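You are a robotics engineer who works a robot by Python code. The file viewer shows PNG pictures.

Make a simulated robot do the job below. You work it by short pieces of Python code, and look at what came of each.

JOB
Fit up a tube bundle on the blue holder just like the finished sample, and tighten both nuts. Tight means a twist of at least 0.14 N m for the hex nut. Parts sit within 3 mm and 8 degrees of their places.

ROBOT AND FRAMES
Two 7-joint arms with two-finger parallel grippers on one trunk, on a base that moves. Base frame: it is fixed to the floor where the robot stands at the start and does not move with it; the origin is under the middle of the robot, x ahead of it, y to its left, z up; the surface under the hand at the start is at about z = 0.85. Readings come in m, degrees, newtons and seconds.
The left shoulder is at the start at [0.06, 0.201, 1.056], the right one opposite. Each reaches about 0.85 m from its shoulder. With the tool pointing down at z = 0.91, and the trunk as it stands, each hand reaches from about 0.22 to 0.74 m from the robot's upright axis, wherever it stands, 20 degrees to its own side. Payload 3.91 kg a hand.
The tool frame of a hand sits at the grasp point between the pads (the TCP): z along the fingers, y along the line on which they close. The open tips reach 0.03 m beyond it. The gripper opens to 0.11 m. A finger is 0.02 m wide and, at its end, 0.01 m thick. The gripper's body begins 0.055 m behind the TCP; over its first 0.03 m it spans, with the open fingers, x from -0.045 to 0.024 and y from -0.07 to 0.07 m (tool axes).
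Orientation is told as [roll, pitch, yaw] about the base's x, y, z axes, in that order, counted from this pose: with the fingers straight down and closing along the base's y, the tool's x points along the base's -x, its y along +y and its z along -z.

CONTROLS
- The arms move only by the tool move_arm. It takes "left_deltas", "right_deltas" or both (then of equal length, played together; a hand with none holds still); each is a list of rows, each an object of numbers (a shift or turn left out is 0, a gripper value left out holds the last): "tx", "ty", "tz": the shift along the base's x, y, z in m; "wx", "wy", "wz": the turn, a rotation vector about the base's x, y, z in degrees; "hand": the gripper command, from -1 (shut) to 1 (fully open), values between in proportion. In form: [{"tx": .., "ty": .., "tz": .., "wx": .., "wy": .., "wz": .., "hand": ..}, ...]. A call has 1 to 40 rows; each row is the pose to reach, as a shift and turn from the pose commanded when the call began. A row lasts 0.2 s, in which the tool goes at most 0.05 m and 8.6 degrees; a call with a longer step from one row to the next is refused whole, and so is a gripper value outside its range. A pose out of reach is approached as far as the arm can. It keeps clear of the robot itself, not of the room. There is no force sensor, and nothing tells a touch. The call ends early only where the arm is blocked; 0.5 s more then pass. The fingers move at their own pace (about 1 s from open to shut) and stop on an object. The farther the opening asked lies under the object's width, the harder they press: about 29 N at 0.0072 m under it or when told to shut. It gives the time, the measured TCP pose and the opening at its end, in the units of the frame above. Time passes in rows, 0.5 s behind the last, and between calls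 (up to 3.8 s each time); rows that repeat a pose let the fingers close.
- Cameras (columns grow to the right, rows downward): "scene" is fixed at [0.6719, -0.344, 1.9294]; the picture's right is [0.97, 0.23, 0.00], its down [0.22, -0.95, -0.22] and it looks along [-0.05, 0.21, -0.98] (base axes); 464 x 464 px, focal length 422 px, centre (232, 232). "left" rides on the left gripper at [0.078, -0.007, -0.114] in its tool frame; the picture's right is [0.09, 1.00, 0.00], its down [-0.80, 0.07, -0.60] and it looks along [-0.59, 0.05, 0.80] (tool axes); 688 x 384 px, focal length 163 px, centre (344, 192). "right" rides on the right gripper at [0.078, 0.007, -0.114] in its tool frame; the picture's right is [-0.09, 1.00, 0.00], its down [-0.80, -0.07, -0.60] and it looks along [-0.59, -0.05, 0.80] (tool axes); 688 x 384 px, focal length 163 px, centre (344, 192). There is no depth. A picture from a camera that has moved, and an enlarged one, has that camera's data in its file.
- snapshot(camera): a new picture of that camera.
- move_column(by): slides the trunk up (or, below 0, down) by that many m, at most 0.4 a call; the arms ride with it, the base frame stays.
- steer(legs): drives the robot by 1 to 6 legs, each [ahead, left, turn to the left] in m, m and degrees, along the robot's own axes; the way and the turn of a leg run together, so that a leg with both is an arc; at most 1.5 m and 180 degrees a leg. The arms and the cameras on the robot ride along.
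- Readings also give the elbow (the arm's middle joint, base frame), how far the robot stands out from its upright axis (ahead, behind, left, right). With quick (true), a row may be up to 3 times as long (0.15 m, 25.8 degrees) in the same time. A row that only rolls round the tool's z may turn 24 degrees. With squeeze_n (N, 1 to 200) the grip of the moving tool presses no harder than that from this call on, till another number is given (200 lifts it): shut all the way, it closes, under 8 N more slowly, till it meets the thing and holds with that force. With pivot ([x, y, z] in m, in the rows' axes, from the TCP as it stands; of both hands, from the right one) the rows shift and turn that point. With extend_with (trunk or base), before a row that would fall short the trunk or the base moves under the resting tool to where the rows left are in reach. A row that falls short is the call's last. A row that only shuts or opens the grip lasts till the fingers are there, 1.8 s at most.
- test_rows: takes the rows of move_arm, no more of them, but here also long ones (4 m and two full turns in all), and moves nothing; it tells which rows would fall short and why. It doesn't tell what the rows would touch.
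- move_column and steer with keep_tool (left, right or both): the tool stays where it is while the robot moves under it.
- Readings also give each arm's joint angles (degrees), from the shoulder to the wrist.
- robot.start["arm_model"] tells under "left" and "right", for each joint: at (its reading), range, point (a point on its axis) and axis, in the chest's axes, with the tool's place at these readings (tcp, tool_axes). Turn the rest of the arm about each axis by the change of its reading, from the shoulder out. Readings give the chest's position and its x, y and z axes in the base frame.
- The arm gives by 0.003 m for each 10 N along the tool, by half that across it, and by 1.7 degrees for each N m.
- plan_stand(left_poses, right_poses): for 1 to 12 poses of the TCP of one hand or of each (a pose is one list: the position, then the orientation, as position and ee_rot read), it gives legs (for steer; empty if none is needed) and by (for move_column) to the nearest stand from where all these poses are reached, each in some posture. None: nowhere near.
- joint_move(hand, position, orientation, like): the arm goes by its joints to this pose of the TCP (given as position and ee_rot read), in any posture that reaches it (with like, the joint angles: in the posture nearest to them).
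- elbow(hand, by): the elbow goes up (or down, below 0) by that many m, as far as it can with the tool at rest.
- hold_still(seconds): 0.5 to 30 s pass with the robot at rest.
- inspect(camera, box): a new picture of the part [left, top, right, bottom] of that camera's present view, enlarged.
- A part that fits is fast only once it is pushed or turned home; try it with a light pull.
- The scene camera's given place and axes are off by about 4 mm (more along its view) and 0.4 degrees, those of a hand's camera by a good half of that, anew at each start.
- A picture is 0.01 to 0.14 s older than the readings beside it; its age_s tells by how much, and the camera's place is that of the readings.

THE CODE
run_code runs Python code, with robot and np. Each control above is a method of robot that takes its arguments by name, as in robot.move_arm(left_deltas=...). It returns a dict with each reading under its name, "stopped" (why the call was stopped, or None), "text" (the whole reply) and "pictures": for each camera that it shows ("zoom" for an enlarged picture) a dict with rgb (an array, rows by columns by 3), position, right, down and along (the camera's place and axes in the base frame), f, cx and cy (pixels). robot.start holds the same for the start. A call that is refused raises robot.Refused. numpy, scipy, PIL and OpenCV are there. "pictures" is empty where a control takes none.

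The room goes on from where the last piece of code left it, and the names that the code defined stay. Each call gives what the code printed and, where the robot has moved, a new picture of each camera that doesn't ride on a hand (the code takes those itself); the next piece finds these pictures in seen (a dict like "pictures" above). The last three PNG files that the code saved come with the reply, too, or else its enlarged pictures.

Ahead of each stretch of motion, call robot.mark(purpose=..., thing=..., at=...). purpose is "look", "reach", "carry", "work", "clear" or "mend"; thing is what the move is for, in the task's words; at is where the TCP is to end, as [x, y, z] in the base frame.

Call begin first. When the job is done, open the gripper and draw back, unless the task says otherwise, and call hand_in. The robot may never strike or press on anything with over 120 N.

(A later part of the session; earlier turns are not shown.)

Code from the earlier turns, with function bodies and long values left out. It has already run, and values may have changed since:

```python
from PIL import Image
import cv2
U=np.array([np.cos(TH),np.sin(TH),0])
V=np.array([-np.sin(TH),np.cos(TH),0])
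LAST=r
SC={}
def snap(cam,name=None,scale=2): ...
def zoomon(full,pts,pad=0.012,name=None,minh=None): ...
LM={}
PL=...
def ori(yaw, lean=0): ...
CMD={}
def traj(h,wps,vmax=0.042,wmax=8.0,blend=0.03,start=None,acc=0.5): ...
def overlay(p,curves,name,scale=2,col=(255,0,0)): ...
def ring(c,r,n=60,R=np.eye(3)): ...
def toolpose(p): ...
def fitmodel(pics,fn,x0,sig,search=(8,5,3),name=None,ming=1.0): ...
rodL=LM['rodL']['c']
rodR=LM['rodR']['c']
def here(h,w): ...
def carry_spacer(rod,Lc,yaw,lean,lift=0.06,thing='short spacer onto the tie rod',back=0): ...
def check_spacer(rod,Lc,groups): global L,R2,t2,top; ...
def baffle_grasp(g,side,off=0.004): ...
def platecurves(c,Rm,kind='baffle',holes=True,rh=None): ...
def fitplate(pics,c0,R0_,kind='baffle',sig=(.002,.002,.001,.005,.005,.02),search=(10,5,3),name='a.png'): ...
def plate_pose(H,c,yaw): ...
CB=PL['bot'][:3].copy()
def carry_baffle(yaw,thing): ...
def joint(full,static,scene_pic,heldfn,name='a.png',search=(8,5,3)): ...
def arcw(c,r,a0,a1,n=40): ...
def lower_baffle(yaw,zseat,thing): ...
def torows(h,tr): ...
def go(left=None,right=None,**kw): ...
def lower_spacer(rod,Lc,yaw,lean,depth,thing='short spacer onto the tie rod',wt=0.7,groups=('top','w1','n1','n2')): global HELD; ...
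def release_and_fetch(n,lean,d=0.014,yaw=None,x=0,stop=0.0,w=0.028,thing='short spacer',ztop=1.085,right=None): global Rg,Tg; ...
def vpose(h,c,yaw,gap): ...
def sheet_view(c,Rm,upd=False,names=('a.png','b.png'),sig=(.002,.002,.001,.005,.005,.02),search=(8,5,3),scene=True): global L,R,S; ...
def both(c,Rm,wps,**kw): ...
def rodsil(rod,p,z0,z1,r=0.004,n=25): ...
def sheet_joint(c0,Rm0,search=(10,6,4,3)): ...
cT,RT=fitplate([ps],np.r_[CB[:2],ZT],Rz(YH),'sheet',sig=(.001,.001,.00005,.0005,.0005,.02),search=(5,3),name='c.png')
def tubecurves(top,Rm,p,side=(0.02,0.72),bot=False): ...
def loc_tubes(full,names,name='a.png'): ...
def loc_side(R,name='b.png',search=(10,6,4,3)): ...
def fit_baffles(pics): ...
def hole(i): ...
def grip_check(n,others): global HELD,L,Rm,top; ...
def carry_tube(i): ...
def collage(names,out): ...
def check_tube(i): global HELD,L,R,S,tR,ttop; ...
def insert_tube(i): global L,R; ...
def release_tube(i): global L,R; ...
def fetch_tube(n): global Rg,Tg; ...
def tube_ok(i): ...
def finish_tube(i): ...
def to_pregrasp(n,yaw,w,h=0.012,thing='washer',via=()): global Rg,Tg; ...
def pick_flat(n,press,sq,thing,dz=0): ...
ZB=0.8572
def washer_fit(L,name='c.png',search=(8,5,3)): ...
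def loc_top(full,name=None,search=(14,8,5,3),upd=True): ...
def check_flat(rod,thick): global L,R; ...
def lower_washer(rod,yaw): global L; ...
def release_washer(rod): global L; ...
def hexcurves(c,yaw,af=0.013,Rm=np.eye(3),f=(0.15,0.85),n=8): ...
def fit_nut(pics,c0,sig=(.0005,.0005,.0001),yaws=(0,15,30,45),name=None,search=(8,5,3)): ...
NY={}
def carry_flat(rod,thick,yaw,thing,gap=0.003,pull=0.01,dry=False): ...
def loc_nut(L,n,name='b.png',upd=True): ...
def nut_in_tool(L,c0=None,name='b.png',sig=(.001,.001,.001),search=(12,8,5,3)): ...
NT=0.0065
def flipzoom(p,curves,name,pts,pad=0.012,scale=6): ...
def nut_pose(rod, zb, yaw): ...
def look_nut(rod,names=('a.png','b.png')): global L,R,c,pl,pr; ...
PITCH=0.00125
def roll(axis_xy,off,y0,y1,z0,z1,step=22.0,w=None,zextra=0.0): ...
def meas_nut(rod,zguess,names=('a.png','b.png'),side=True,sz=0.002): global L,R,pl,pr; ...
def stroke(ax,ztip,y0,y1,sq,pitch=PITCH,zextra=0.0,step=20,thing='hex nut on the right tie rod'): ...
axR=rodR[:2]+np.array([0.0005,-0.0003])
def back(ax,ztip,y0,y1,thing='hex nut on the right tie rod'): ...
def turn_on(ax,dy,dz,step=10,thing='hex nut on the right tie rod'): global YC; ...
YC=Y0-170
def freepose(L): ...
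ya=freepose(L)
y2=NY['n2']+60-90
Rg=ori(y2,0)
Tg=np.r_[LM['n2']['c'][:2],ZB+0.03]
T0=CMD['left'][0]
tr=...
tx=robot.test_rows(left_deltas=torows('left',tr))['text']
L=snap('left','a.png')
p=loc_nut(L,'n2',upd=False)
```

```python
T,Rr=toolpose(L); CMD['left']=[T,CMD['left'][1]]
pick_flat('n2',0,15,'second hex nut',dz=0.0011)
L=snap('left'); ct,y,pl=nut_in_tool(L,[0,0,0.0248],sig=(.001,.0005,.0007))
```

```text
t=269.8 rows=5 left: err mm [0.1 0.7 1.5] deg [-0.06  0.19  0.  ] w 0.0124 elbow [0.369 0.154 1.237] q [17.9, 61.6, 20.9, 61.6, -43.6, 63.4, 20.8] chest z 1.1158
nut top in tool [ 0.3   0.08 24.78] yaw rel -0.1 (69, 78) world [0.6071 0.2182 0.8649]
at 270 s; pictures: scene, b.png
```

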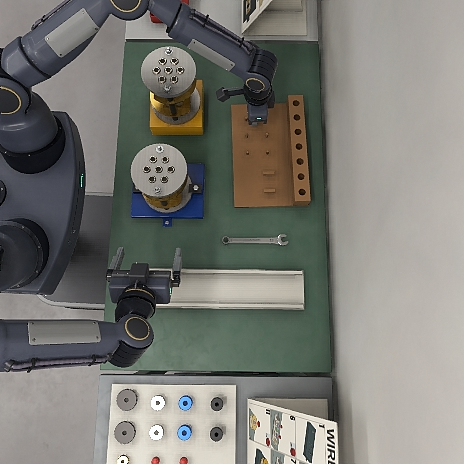

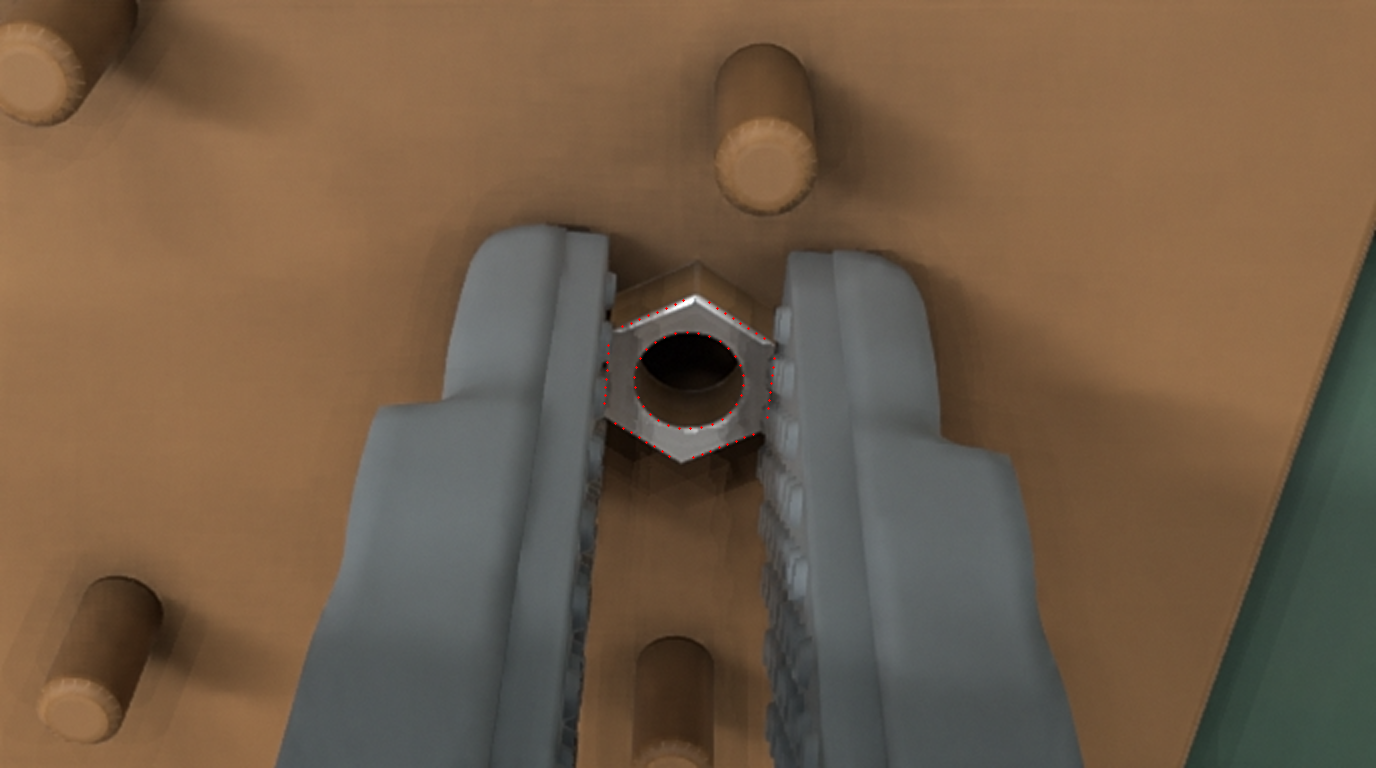

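```python
YN=114.0
HELD=(np.array([0.0001,0.0001,0.0251]),ori(YN,0).T.copy())
Tp,Rp=nut_pose(rodL,0.003,YN); T0=CMD['left'][0]; d=(Tp-T0)[:2]; d/=np.linalg.norm(d)
tr=traj('left',[dict(T=T0+[0,0,0.025],b=0.008),dict(T=np.r_[T0[:2]+0.04*d,Tp[2]+0.02],R=ori(y2+40,0),b=0.08),dict(T=Tp+[0,0,0.016],R=Rp,b=0.012),dict(T=Tp,v=0.008)])
print(np.round([t[0] for t in tr],3))
robot.mark(purpose='carry',thing='second hex nut onto the tie rod',at=Tp.tolist())
go(left=tr)
L=snap('left'); loc_top(L,'a.png')
ct,y,pl=nut_in_tool(L,name='b.png',sig=(.0005,.0003,.0005))
R=snap('right'); loc_side(R,name=None)
T,Rr=CMD['left']; c=T+Rr@HELD[0]; print('nut bottom - rod',np.round((c-[0,0,NT]-rodL)*1000,2))
pts=[c,rodL-[0,0,.02]]; pr=zoomon(R,pts,0.008); flipzoom(pr,hexcurves(c,y,n=4)+hexcurves(c-[0,0,NT],y,n=4)+[ring(rodL,0.003,12)],'c.png',pts,0.012,scale=7)
```

```text
[[0.606 0.216 0.911]
 [0.602 0.211 0.943]
 [0.596 0.205 0.976]
 [0.591 0.199 1.008]
 [0.583 0.191 1.037]
 [0.572 0.179 1.058]
 [0.557 0.163 1.071]
 [0.538 0.143 1.078]
 [0.517 0.12  1.079]
 [0.494 0.096 1.078]
 [0.472 0.072 1.078]
 [0.45  0.048 1.077]
 [0.429 0.026 1.077]
 [0.42  0.016 1.075]
 [0.418 0.014 1.068]
 [0.418 0.014 1.06 ]]
t=273.4 rows=16 left: err mm [-0.2  0.3  0.1] deg [-0.09 -0.04 -0.2 ] w 0.0124 elbow [0.208 0.109 1.417] q [-10.5, 21.7, 14.7, 109.9, -27.3, 60.7, 143.7] chest z 1.1168
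joint: tool-cmd [-0.08  0.36  0.28] sd [0.14 0.14 0.09] (225, 284)
nut top in tool [-0.13  0.44 25.57] yaw rel -4.3 (27, 78) world [0.4176 0.0142 1.0352]
joint: tool-cmd [-0.06 -1.73  2.04] sd [0.31 0.23 0.26] (184, 200)
nut bottom - rod [-0.06  0.32  3.28]
at 273 s; pictures: scene, a.png, b.png, c.png
```

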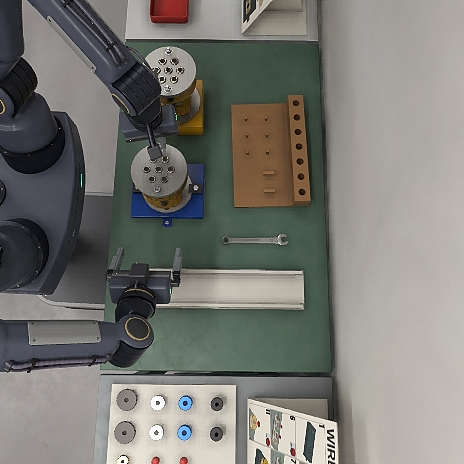

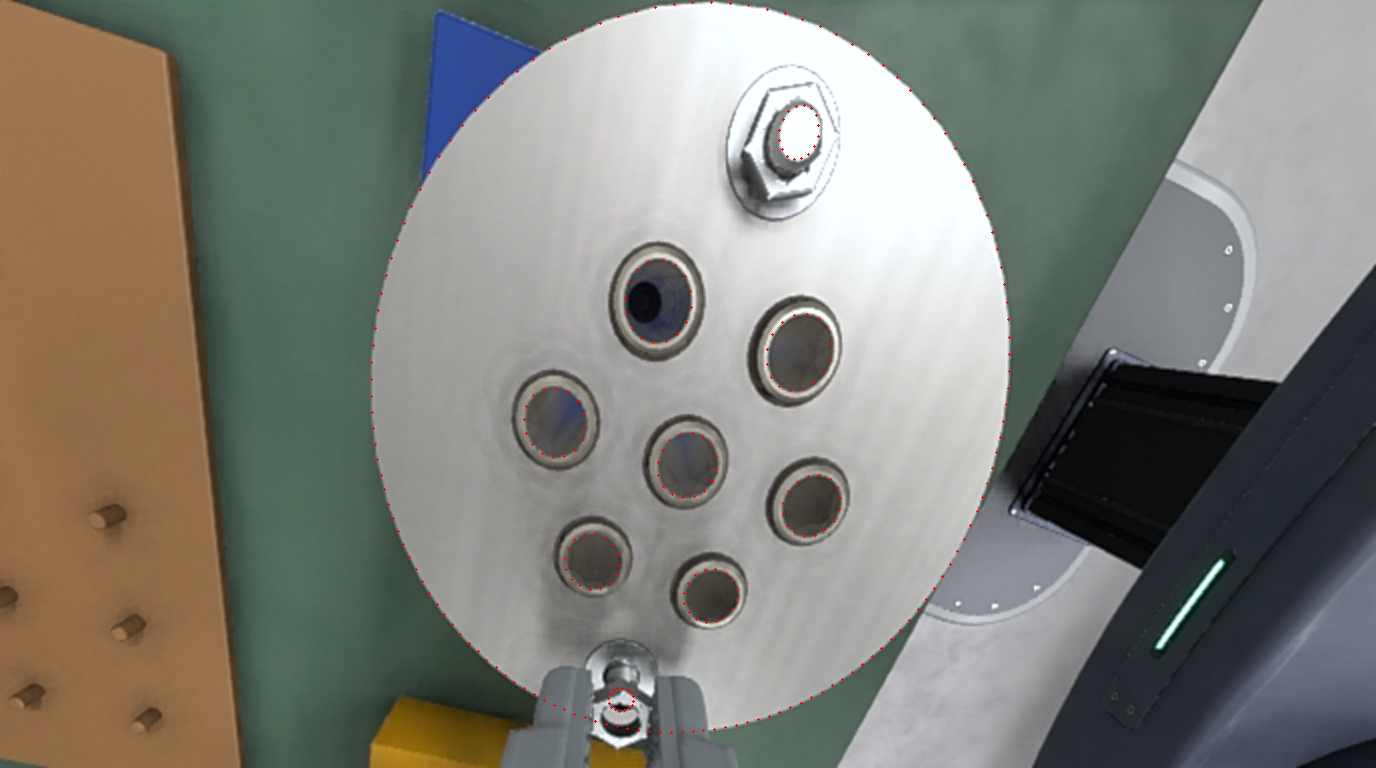

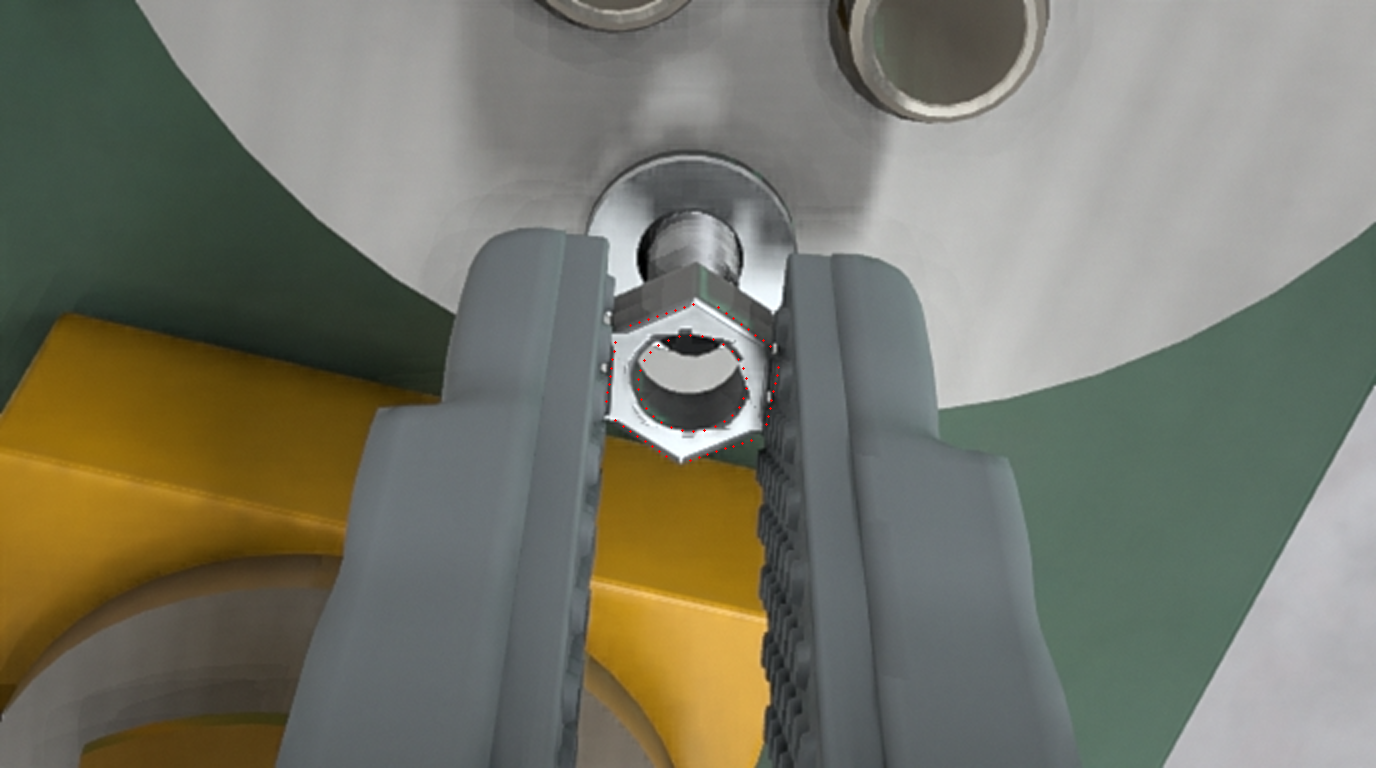

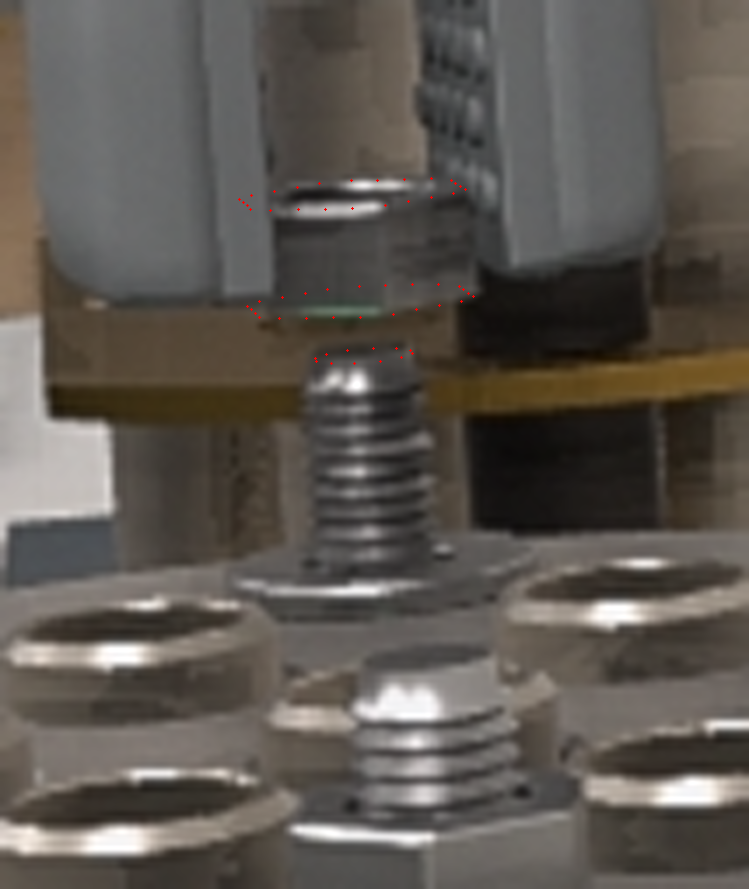

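```python
HELD=(np.array([0.0,0.0001,0.0253]),ori(YN,0).T.copy())
tr=[(nut_pose(rodL,z,YN)[0],ori(YN,0),None) for z in (0.0008,-0.001,-0.0035,-0.006,-0.0083)]
robot.mark(purpose='carry',thing='second hex nut onto the tie rod',at=tr[-1][0].tolist())
go(left=tr)
look_nut(rodL)
```

```text
t=274.7 rows=5 left: err mm [-0.6 -0.8  1.6] deg [ 0.   0.  -0.2] w 0.0125 elbow [0.214 0.104 1.418] q [-10.5, 22.8, 14.1, 110.8, -28.1, 58.8, 144.3] chest z 1.1168
joint: tool-cmd [-0.19  0.04  0.56] sd [0.13 0.13 0.08] (229, 284)
held-model nut bottom - rod [-0.18  0.01 -7.74] tips over sheet 8.79
joint: tool-cmd [-0.26 -1.78  2.13] sd [0.31 0.23 0.26] (182, 200)
at 275 s; pictures: scene, a.png, b.png
```

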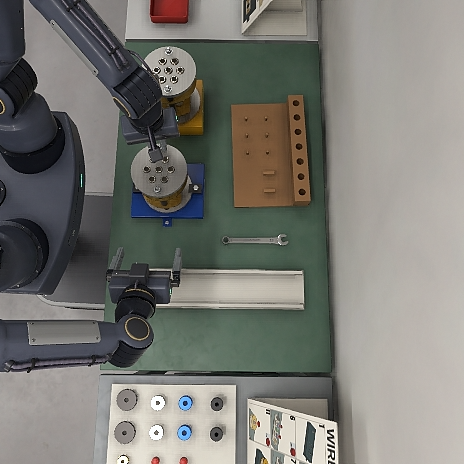

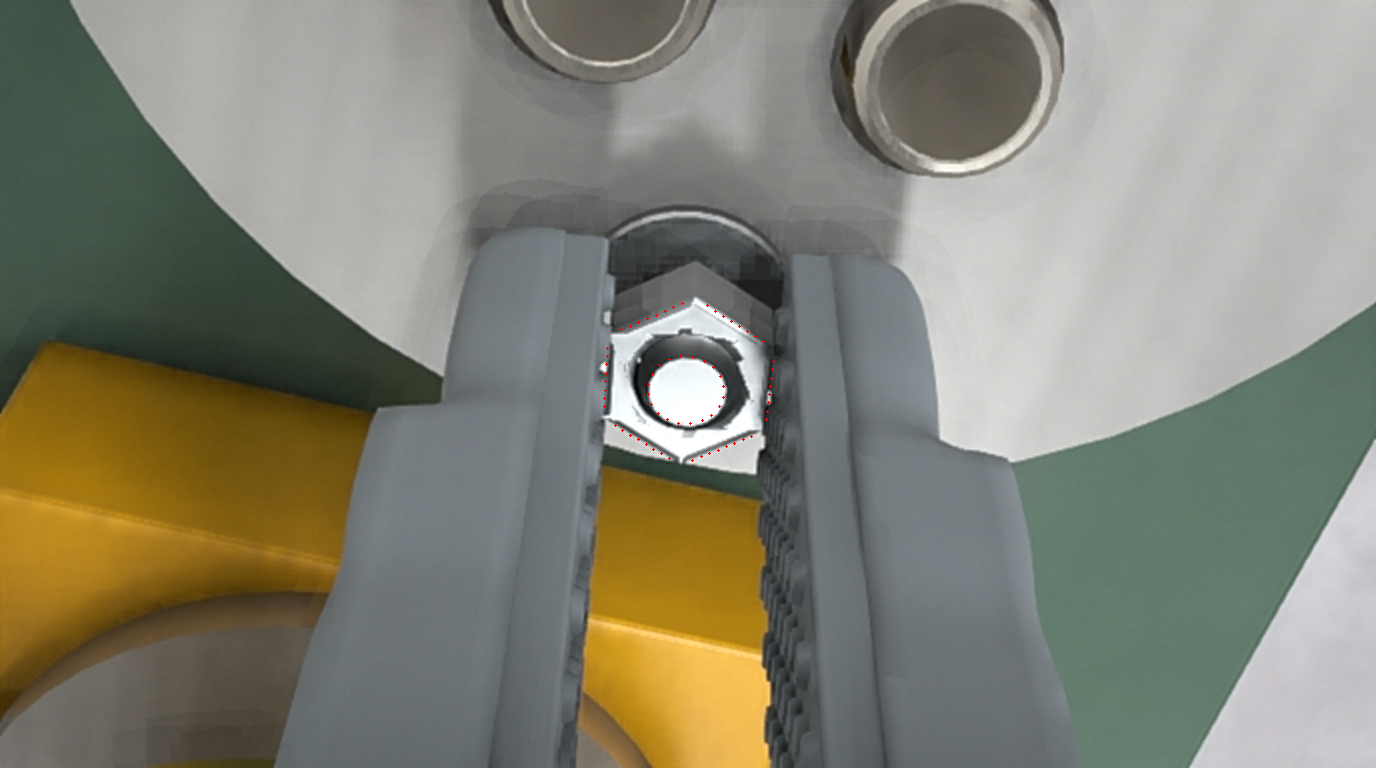

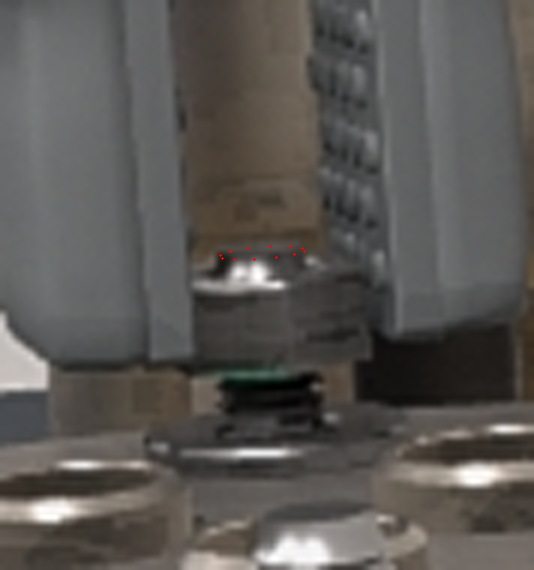

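```python
TH='hex nut on the left tie rod'
T0,R0c=CMD['left']; axL=rodL[:2]+np.array([0.0002,0.0])
tr=roll(axL,HELD[0],YN,YN-300,T0[2],T0[2]-PITCH*300/360,step=19,zextra=0.0009)
robot.mark(purpose='work',thing=TH,at=tr[-1][0].tolist())
go(left=tr)
cc,y,T=meas_nut(rodL,0.012,side=False)
back(axL,0.0064,YN-300,YN,thing=TH)
cc,y,T=meas_nut(rodL,0.012)
```

```text
t=278.4 rows=17 left: err mm [-0.9 -1.1  1.8] deg [ 0.21  0.08 -0.1 ] w 0.0124 elbow [0.295 0.207 1.306] q [28.6, 43.7, 71.0, 110.8, -56.8, 80.5, -130.7] chest z 1.1169
joint: tool-cmd [-0.2  -0.01  1.04] sd [0.13 0.14 0.09] (243, 284)
nut top over sheet 11.68 flat yaw 29.6 rel to pads 5.5 (34, 78) | tips over sheet 7.32 TCP-rod [0.01 0.09]
t=282.4 rows=15 left: err mm [ 0.4 -0.6  1.6] deg [0.01 0.22 0.2 ] w 0.0205 elbow [0.216 0.102 1.415] q [-11.2, 23.1, 13.3, 110.7, -27.9, 58.6, 144.6] chest z 1.1167
joint: tool-cmd [ 0.28 -0.35  0.47] sd [0.13 0.13 0.08] (225, 284)
nut top over sheet 11.48 flat yaw 24.8 rel to pads 0.6 (34, 78) | tips over sheet 6.87 TCP-rod [ 0.48 -0.35]
joint: tool-cmd [-0.2  -1.86  2.  ] sd [0.31 0.23 0.26] (184, 200)
at 282 s; pictures: scene, a.png, b.png
```

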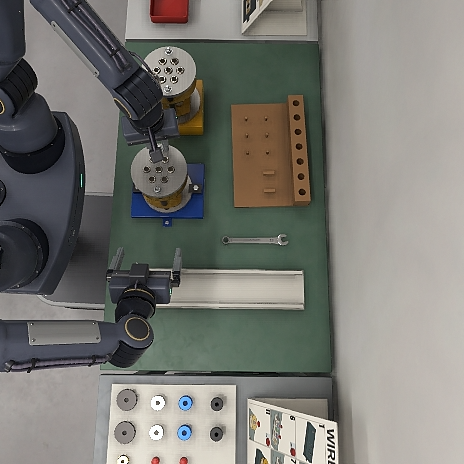

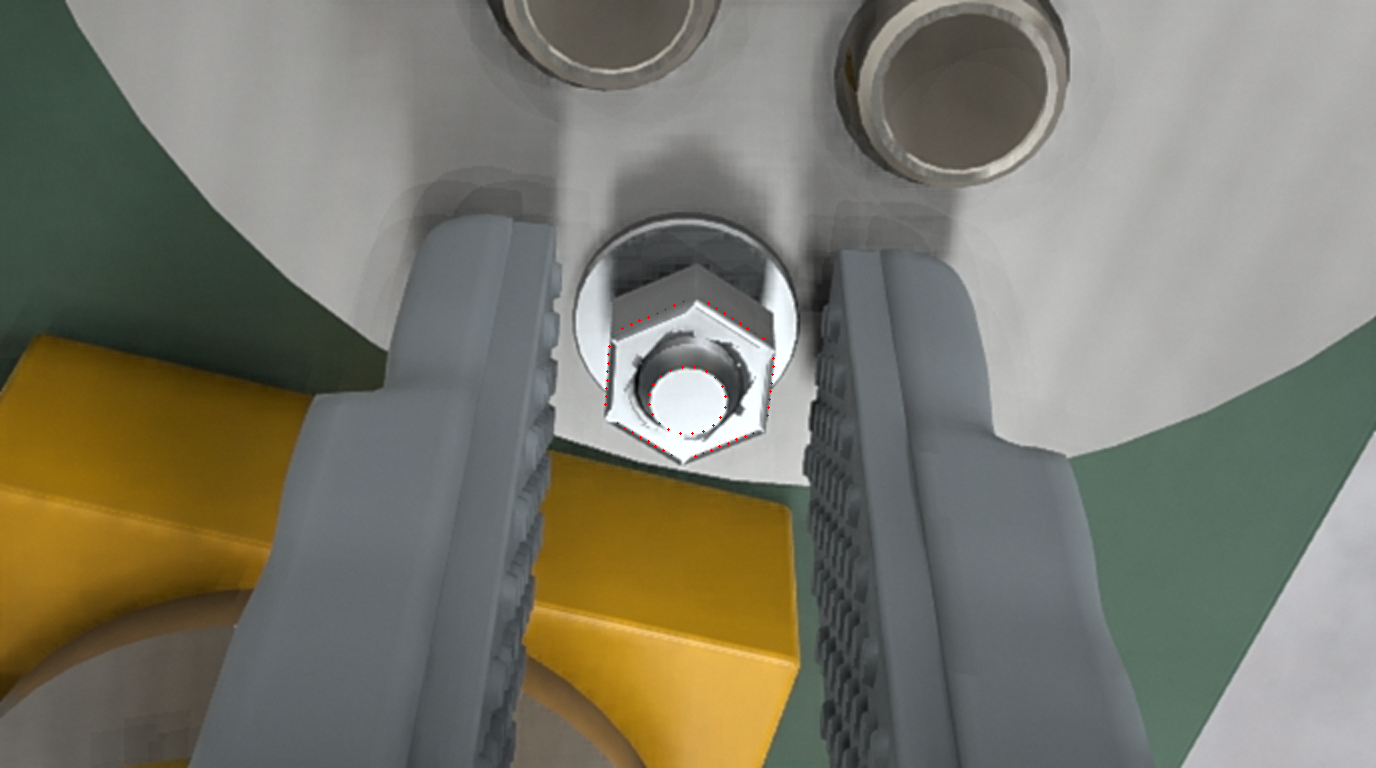

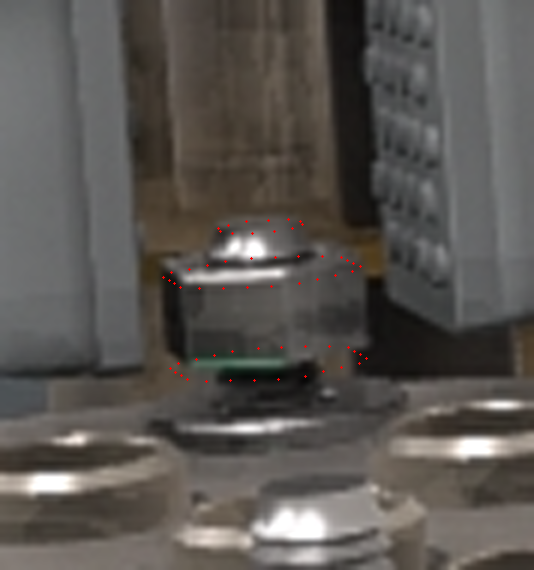

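```python
Y0=YN; Y1=Y0-300
for i in range(3):
    r=stroke(axL,0.0064 if i==0 else 0.0061,Y0,Y1,15,step=23,thing=TH)
    assert abs(r['left_grip_width']-0.0124)<0.0005
    back(axL,0.0061 if i<2 else 0.0052,Y1,Y0,thing=TH)
    cc,y,T=meas_nut(rodL,0.011-0.00104*i,side=(i==2))
```

```text
t=286.5 rows=15 left: err mm [ 0.1 -0.2  1.2] deg [0.11 0.09 0.2 ] w 0.0125 elbow [0.295 0.203 1.307] q [28.5, 43.6, 70.6, 110.7, -56.6, 80.2, -130.9] chest z 1.1157
t=290.4 rows=15 left: err mm [-0.5 -0.9  2.5] deg [0.09 0.04 0.3 ] w 0.0205 elbow [0.213 0.102 1.418] q [-12.0, 22.9, 12.2, 110.8, -27.4, 58.4, 144.2] chest z 1.1162
joint: tool-cmd [ 0.09 -0.35  0.94] sd [0.13 0.13 0.08] (223, 284)
nut top over sheet 10.42 flat yaw 24.2 rel to pads -0.1 (40, 78) | tips over sheet 7.04 TCP-rod [ 0.29 -0.35]
t=294.5 rows=15 left: err mm [0.8 0.3 1.9] deg [ 0.3  -0.03  0.2 ] w 0.0125 elbow [0.297 0.205 1.31 ] q [28.2, 43.5, 70.2, 110.9, -56.9, 79.9, -130.5] chest z 1.1163
t=298.2 rows=15 left: err mm [ 0.6 -0.4  0. ] deg [0.1  0.26 0.2 ] w 0.0197 elbow [0.218 0.099 1.417] q [-11.0, 23.1, 13.3, 110.7, -27.9, 58.6, 144.4] chest z 1.1164
joint: tool-cmd [0.21 0.07 0.38] sd [0.13 0.13 0.08] (222, 284)
nut top over sheet 9.3 flat yaw 23.7 rel to pads -0.5 (36, 78) | tips over sheet 6.48 TCP-rod [0.41 0.07]
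t=302.3 rows=15 left: err mm [ 1.7 -0.5  0.5] deg [ 0.3  -0.03 -0.2 ] w 0.0125 elbow [0.294 0.204 1.309] q [28.2, 43.2, 70.2, 110.9, -56.6, 79.8, -131.0] chest z 1.1158
t=306.2 rows=15 left: err mm [ 1.4 -0.3  0. ] deg [-0.13  0.05  0.4 ] w 0.0203 elbow [0.216 0.1   1.419] q [-10.9, 23.0, 13.3, 111.0, -27.9, 58.1, 144.6] chest z 1.1164
joint: tool-cmd [-0.24  0.19  0.42] sd [0.13 0.13 0.08] (220, 284)
nut top over sheet 9.39 flat yaw 24.6 rel to pads 0.2 (31, 78) | tips over sheet 5.62 TCP-rod [-0.04  0.19]
joint: tool-cmd [-0.31 -1.88  1.82] sd [0.31 0.23 0.26] (186, 200)
at 306 s; pictures: scene, a.png, b.png
```

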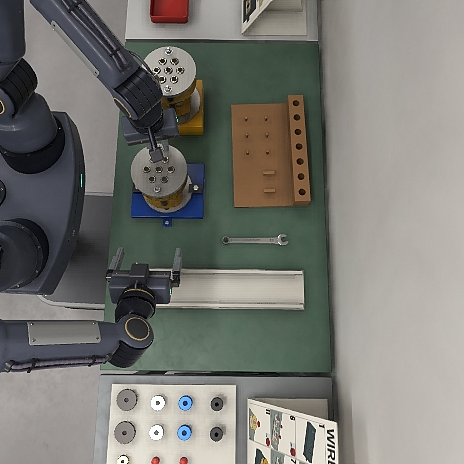

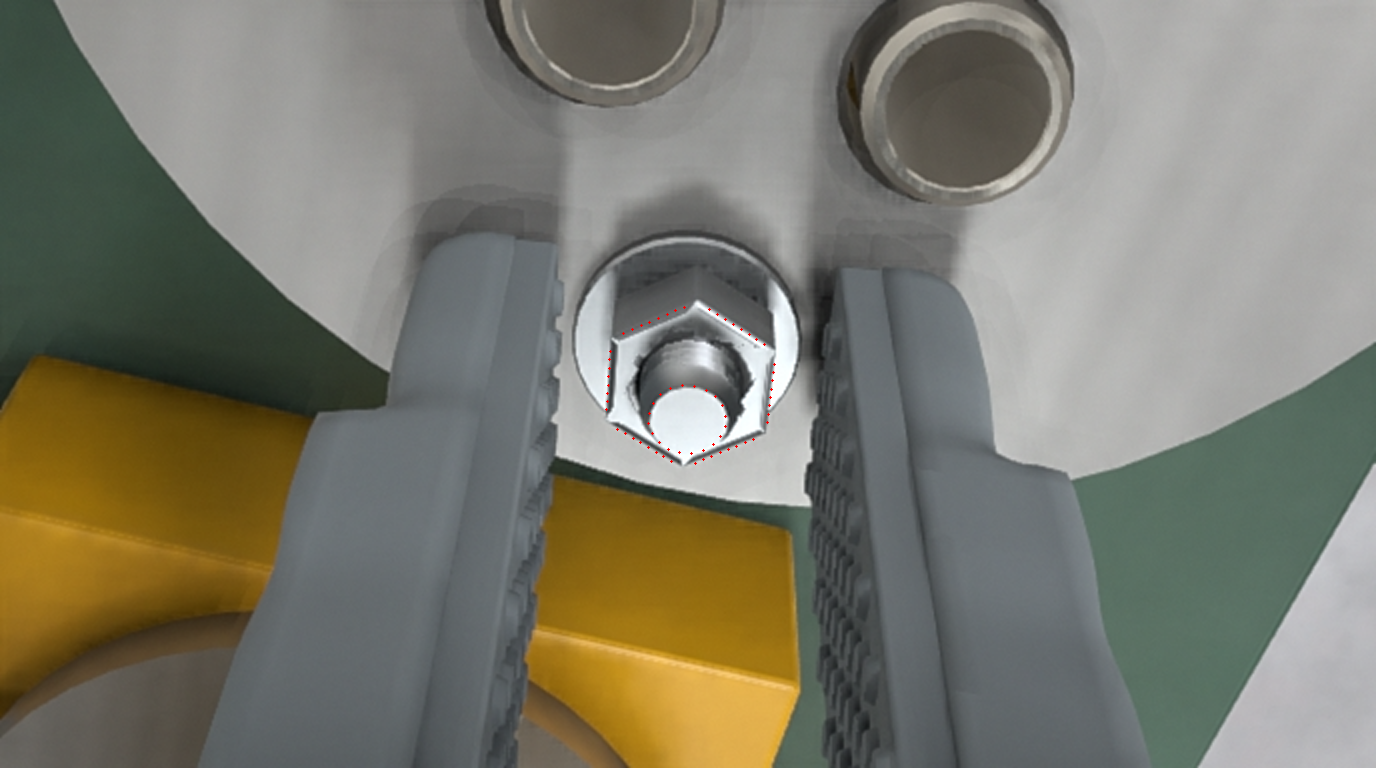

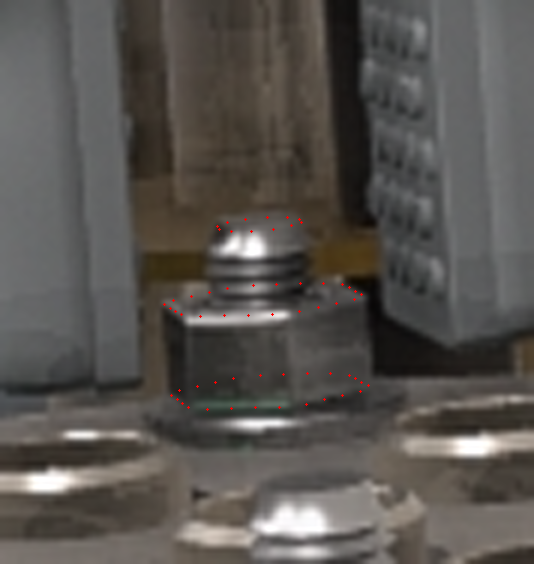

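```python
r=stroke(axL,0.0047,Y0,Y0-245,200,step=19,thing=TH); YC=Y0-245
cc,y,T=meas_nut(rodL,0.008,side=False,sz=0.0005)
for i in range(3):
    if r['left_grip_width']>0.0129: break
    r=turn_on(axL,25 if r['left_grip_width']<0.0121 else 15,0.0,step=10,thing=TH)
    cc,y,T=meas_nut(rodL,0.008,side=False,sz=0.0005)
print(Y0-YC)
```

```text
t=310.4 rows=16 left: err mm [0.7 0.4 1.5] deg [0.21 0.09 0.  ] w 0.0122 elbow [0.275 0.185 1.346] q [23.5, 36.6, 60.5, 111.0, -50.8, 73.1, -80.8] chest z 1.1164
joint: tool-cmd [0.14 0.3  0.03] sd [0.14 0.15 0.11] (156, 284)
nut top over sheet 8.04 flat yaw 16.5 rel to pads -2.4 (32, 78) | tips over sheet 3.88 TCP-rod [0.34 0.3 ]
t=311.3 rows=3 left: err mm [0.6 0.2 1.5] deg [-0.03 -0.14  0.3 ] w 0.0124 elbow [0.275 0.19  1.336] q [25.0, 37.9, 63.0, 111.3, -52.2, 74.1, -94.2] chest z 1.1164
joint: tool-cmd [-0.16  0.16  0.04] sd [0.14 0.14 0.1 ] (190, 284)
nut top over sheet 8.33 flat yaw 8.3 rel to pads 3.8 (37, 78) | tips over sheet 3.89 TCP-rod [0.04 0.16]
t=312.2 rows=3 left: err mm [0.4 0.  1.4] deg [0.16 0.16 0.3 ] w 0.0135 elbow [0.282 0.193 1.326] q [26.1, 39.7, 65.2, 111.0, -53.5, 75.9, -108.2] chest z 1.1164
joint: tool-cmd [-0.19  0.11  0.31] sd [0.13 0.14 0.09] (205, 284)
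nut top over sheet 7.83 flat yaw 4.3 rel to pads 14.9 (42, 78) | tips over sheet 4.16 TCP-rod [0.01 0.11]
275.0
at 312 s; pictures: scene, a.png
```

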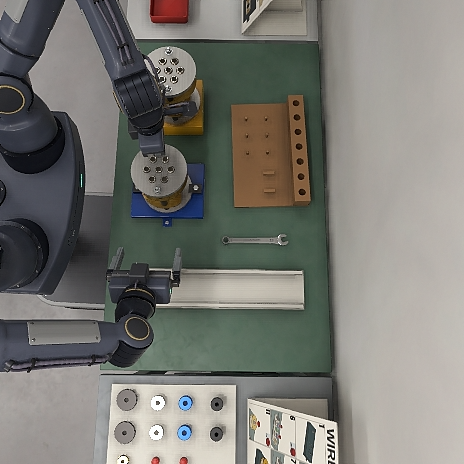

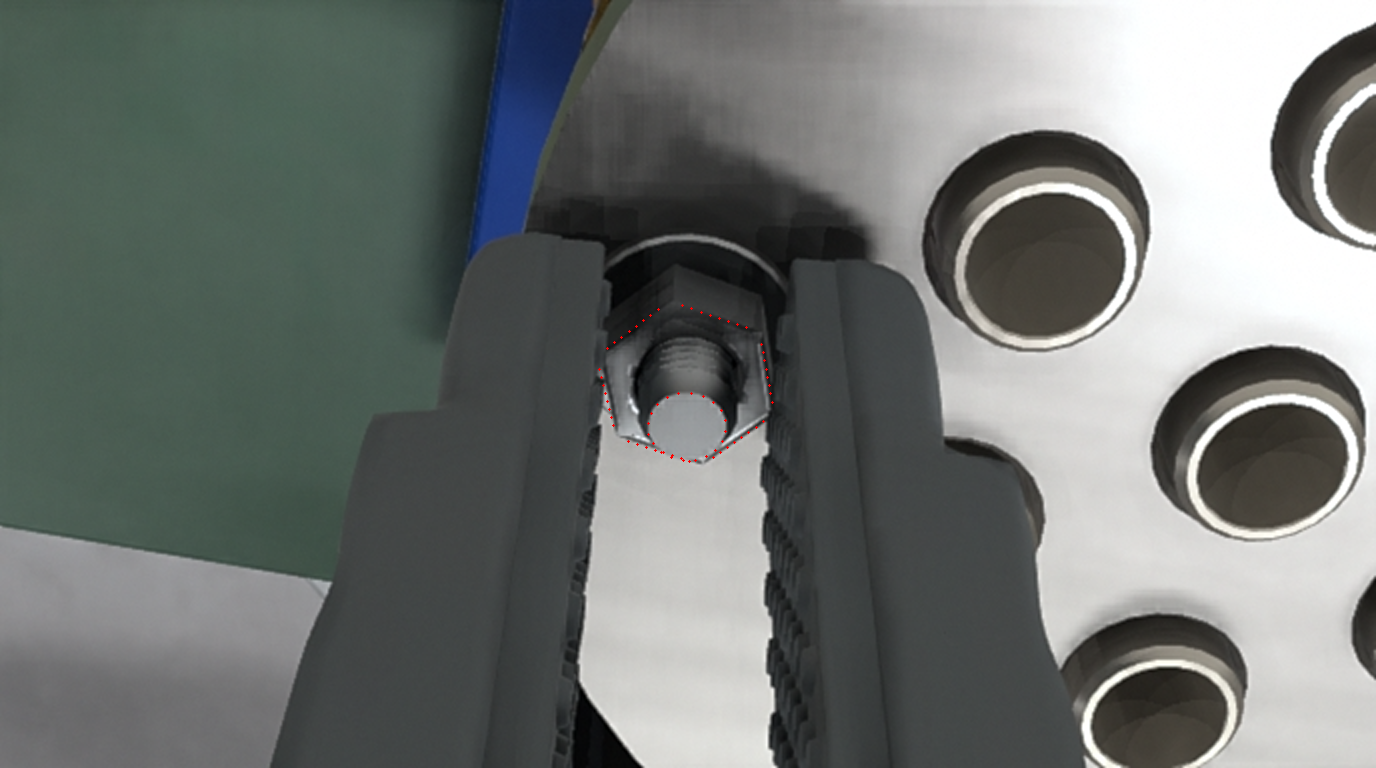

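```python
ya=[freepose(L)]
for i in range(2):
    L=snap('left'); loc_top(L,upd=False); ya.append(freepose(L))
robot.mark(purpose='clear',thing=TH,at=CMD['left'][0].tolist())
go(left=here('left',0.0172))
cc,y,T=meas_nut(rodL,0.008,side=False,sz=0.0005); yb=[freepose(L)]
for i in range(2):
    L=snap('left'); loc_top(L,upd=False); yb.append(freepose(L))
print('hand yaw loaded/free',ya,yb)
```

```text
joint: tool-cmd [-0.21  0.12  0.3 ] sd [0.13 0.14 0.09] (209, 284)
joint: tool-cmd [-0.24  0.13  0.26] sd [0.13 0.14 0.09] (210, 284)
t=313.0 rows=1 left: err mm [ 0.9 -0.2  1.5] deg [0.03 0.22 0.2 ] w 0.0171 elbow [0.283 0.199 1.327] q [26.0, 39.8, 65.1, 111.0, -53.5, 75.9, -108.2] chest z 1.1163
joint: tool-cmd [-0.03 -0.28 -0.34] sd [0.13 0.14 0.09] (205, 284)
nut top over sheet 8.28 flat yaw 3.3 rel to pads 14.0 (42, 78) | tips over sheet 3.51 TCP-rod [ 0.17 -0.28]
joint: tool-cmd [-0.05 -0.27 -0.44] sd [0.13 0.14 0.09] (206, 284)
joint: tool-cmd [-0.06 -0.22 -0.43] sd [0.13 0.14 0.09] (201, 284)
hand yaw loaded/free [(np.float64(-70.53), np.float64(0.06)), (np.float64(-70.53), np.float64(0.06)), (np.float64(-70.51), np.float64(0.06))] [(np.float64(-70.74), np.float64(0.06)), (np.float64(-70.71), np.float64(0.06)), (np.float64(-70.69), np.float64(0.06))]
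at 313 s; pictures: scene, a.png
```

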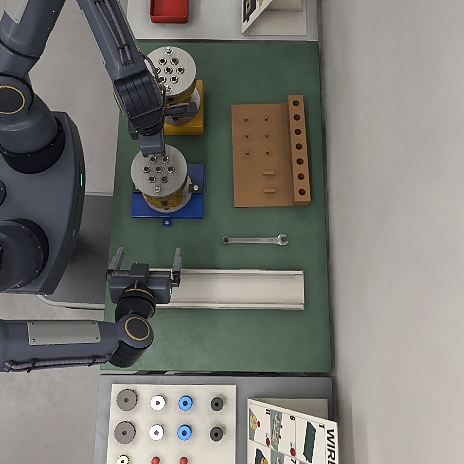

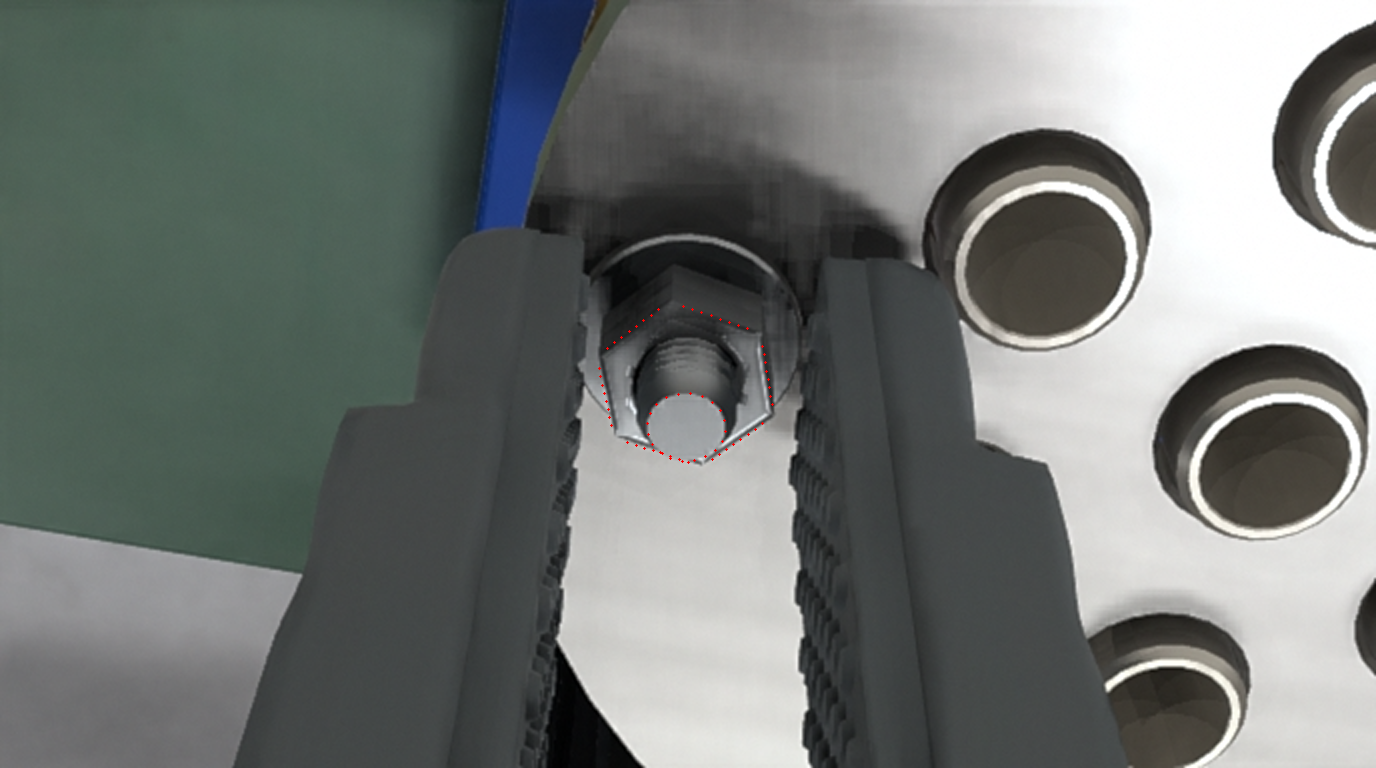

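```python
T0,R0c=CMD['left']; Te=np.r_[T0[:2]+0.04*V[:2],1.18]
robot.mark(purpose='clear',thing='finished tube bundle',at=Te.tolist())
go(left=traj('left',[dict(T=T0+[0,0,0.02],b=0),dict(T=T0+[0,0,0.06],w=0.11,b=0.03),dict(T=Te)]))
L=snap('left'); loc_top(L,upd=False)
sm=PL['smp'][:3]
p1=zoomon(L,np.vstack([ring(cT,0.065),ring(sm,0.065)]),0.01); overlay(p1,[],'a.png')
R=snap('right'); loc_side(R,name=None)
p2=zoomon(R,[CB+0.07*U,CB-0.07*U,cT+0.07*U+[0,0,.02],cT-0.07*U+[0,0,.02],CB-0.07*V],0.006)
Image.fromarray(cv2.resize(np.asarray(p2['rgb']).astype(np.uint8),None,fx=2,fy=2,interpolation=cv2.INTER_CUBIC)[::-1,::-1].copy()).save('b.png')
z=robot.inspect(camera='scene',box=[110,35,330,255])['pictures']['zoom']; Image.fromarray(cv2.resize(np.asarray(z['rgb']).astype(np.uint8),None,fx=2,fy=2,interpolation=cv2.INTER_CUBIC)).save('c.png')
```

```text
t=314.5 rows=5 left: err mm [ 1.2 -2.   2. ] deg [ 0.06  0.13 -0.3 ] w 0.11 elbow [0.219 0.203 1.371] q [34.0, 27.0, 78.0, 97.4, -40.3, 93.3, -122.3] chest z 1.1159
joint: tool-cmd [ 0.72 -1.03  0.45] sd [0.23 0.24 0.15] (249, 284)
joint: tool-cmd [-0.22 -1.51  2.19] sd [0.31 0.23 0.26] (184, 200)
at 314 s; pictures: scene, a.png, b.png, c.png
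```

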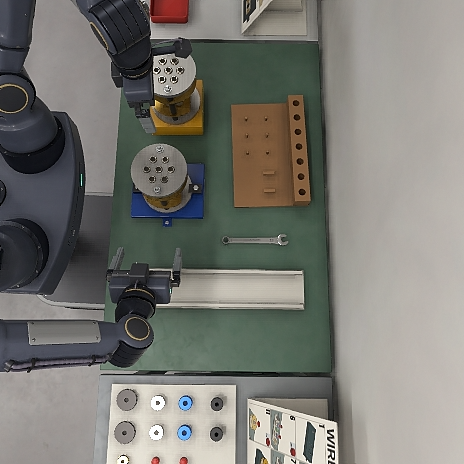

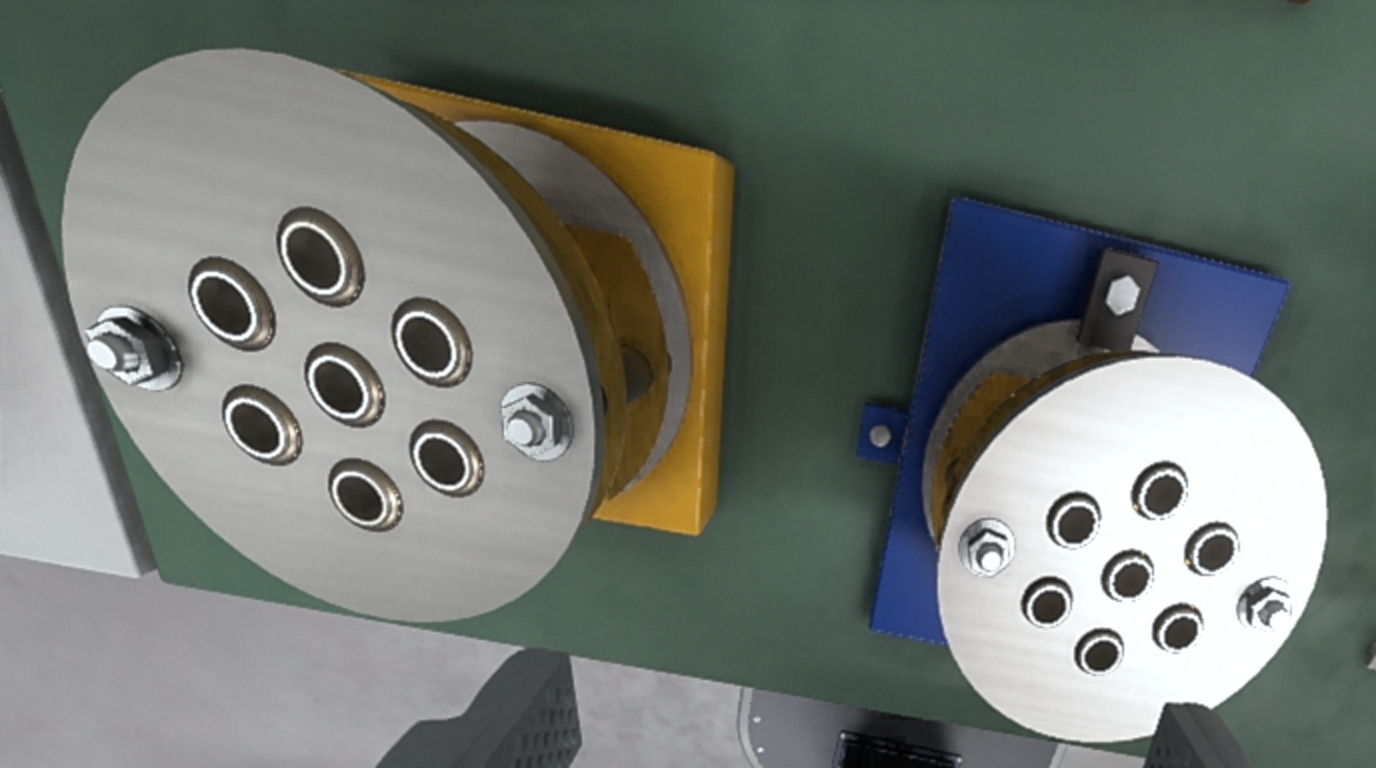

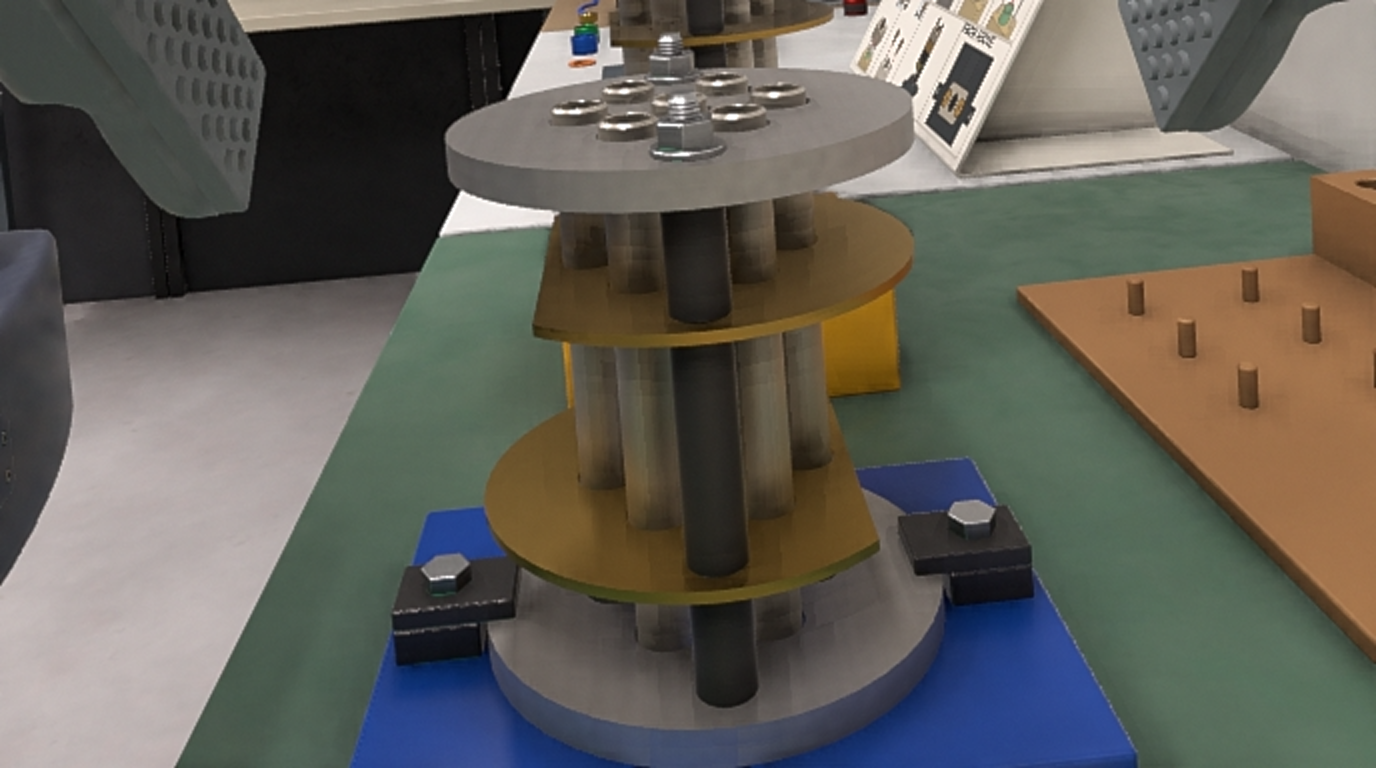

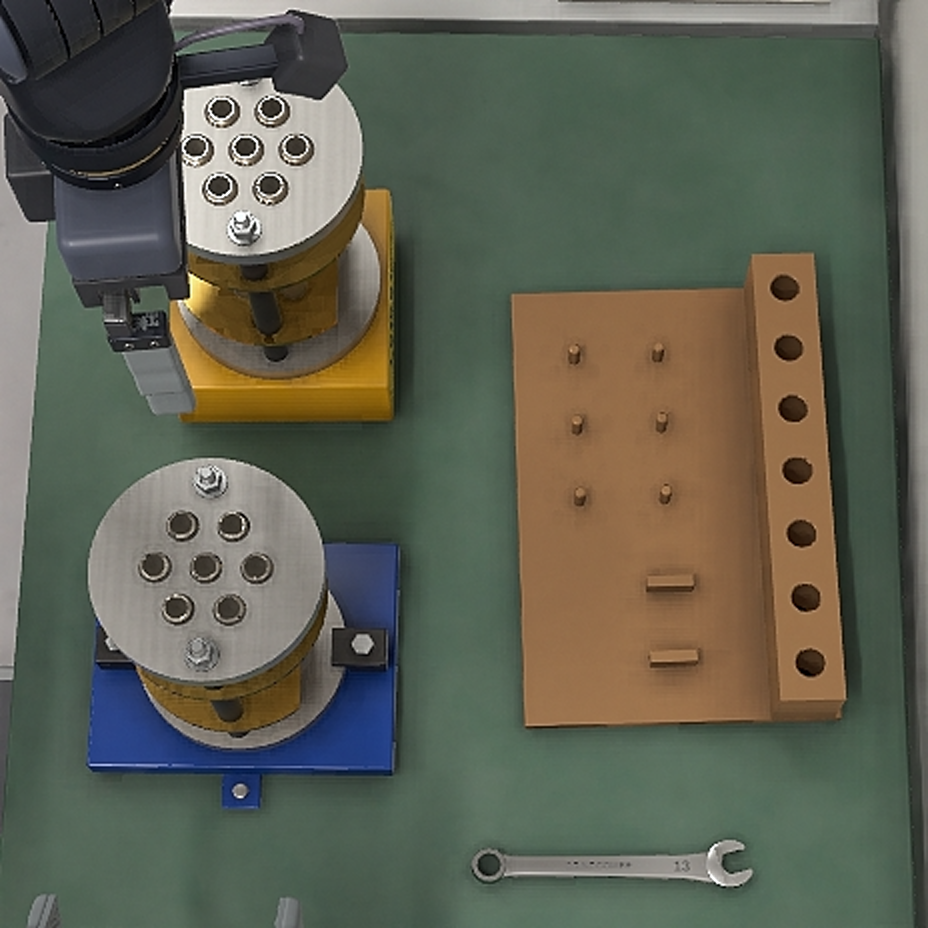

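Request:
hand_in()

```text
Handed in.
```

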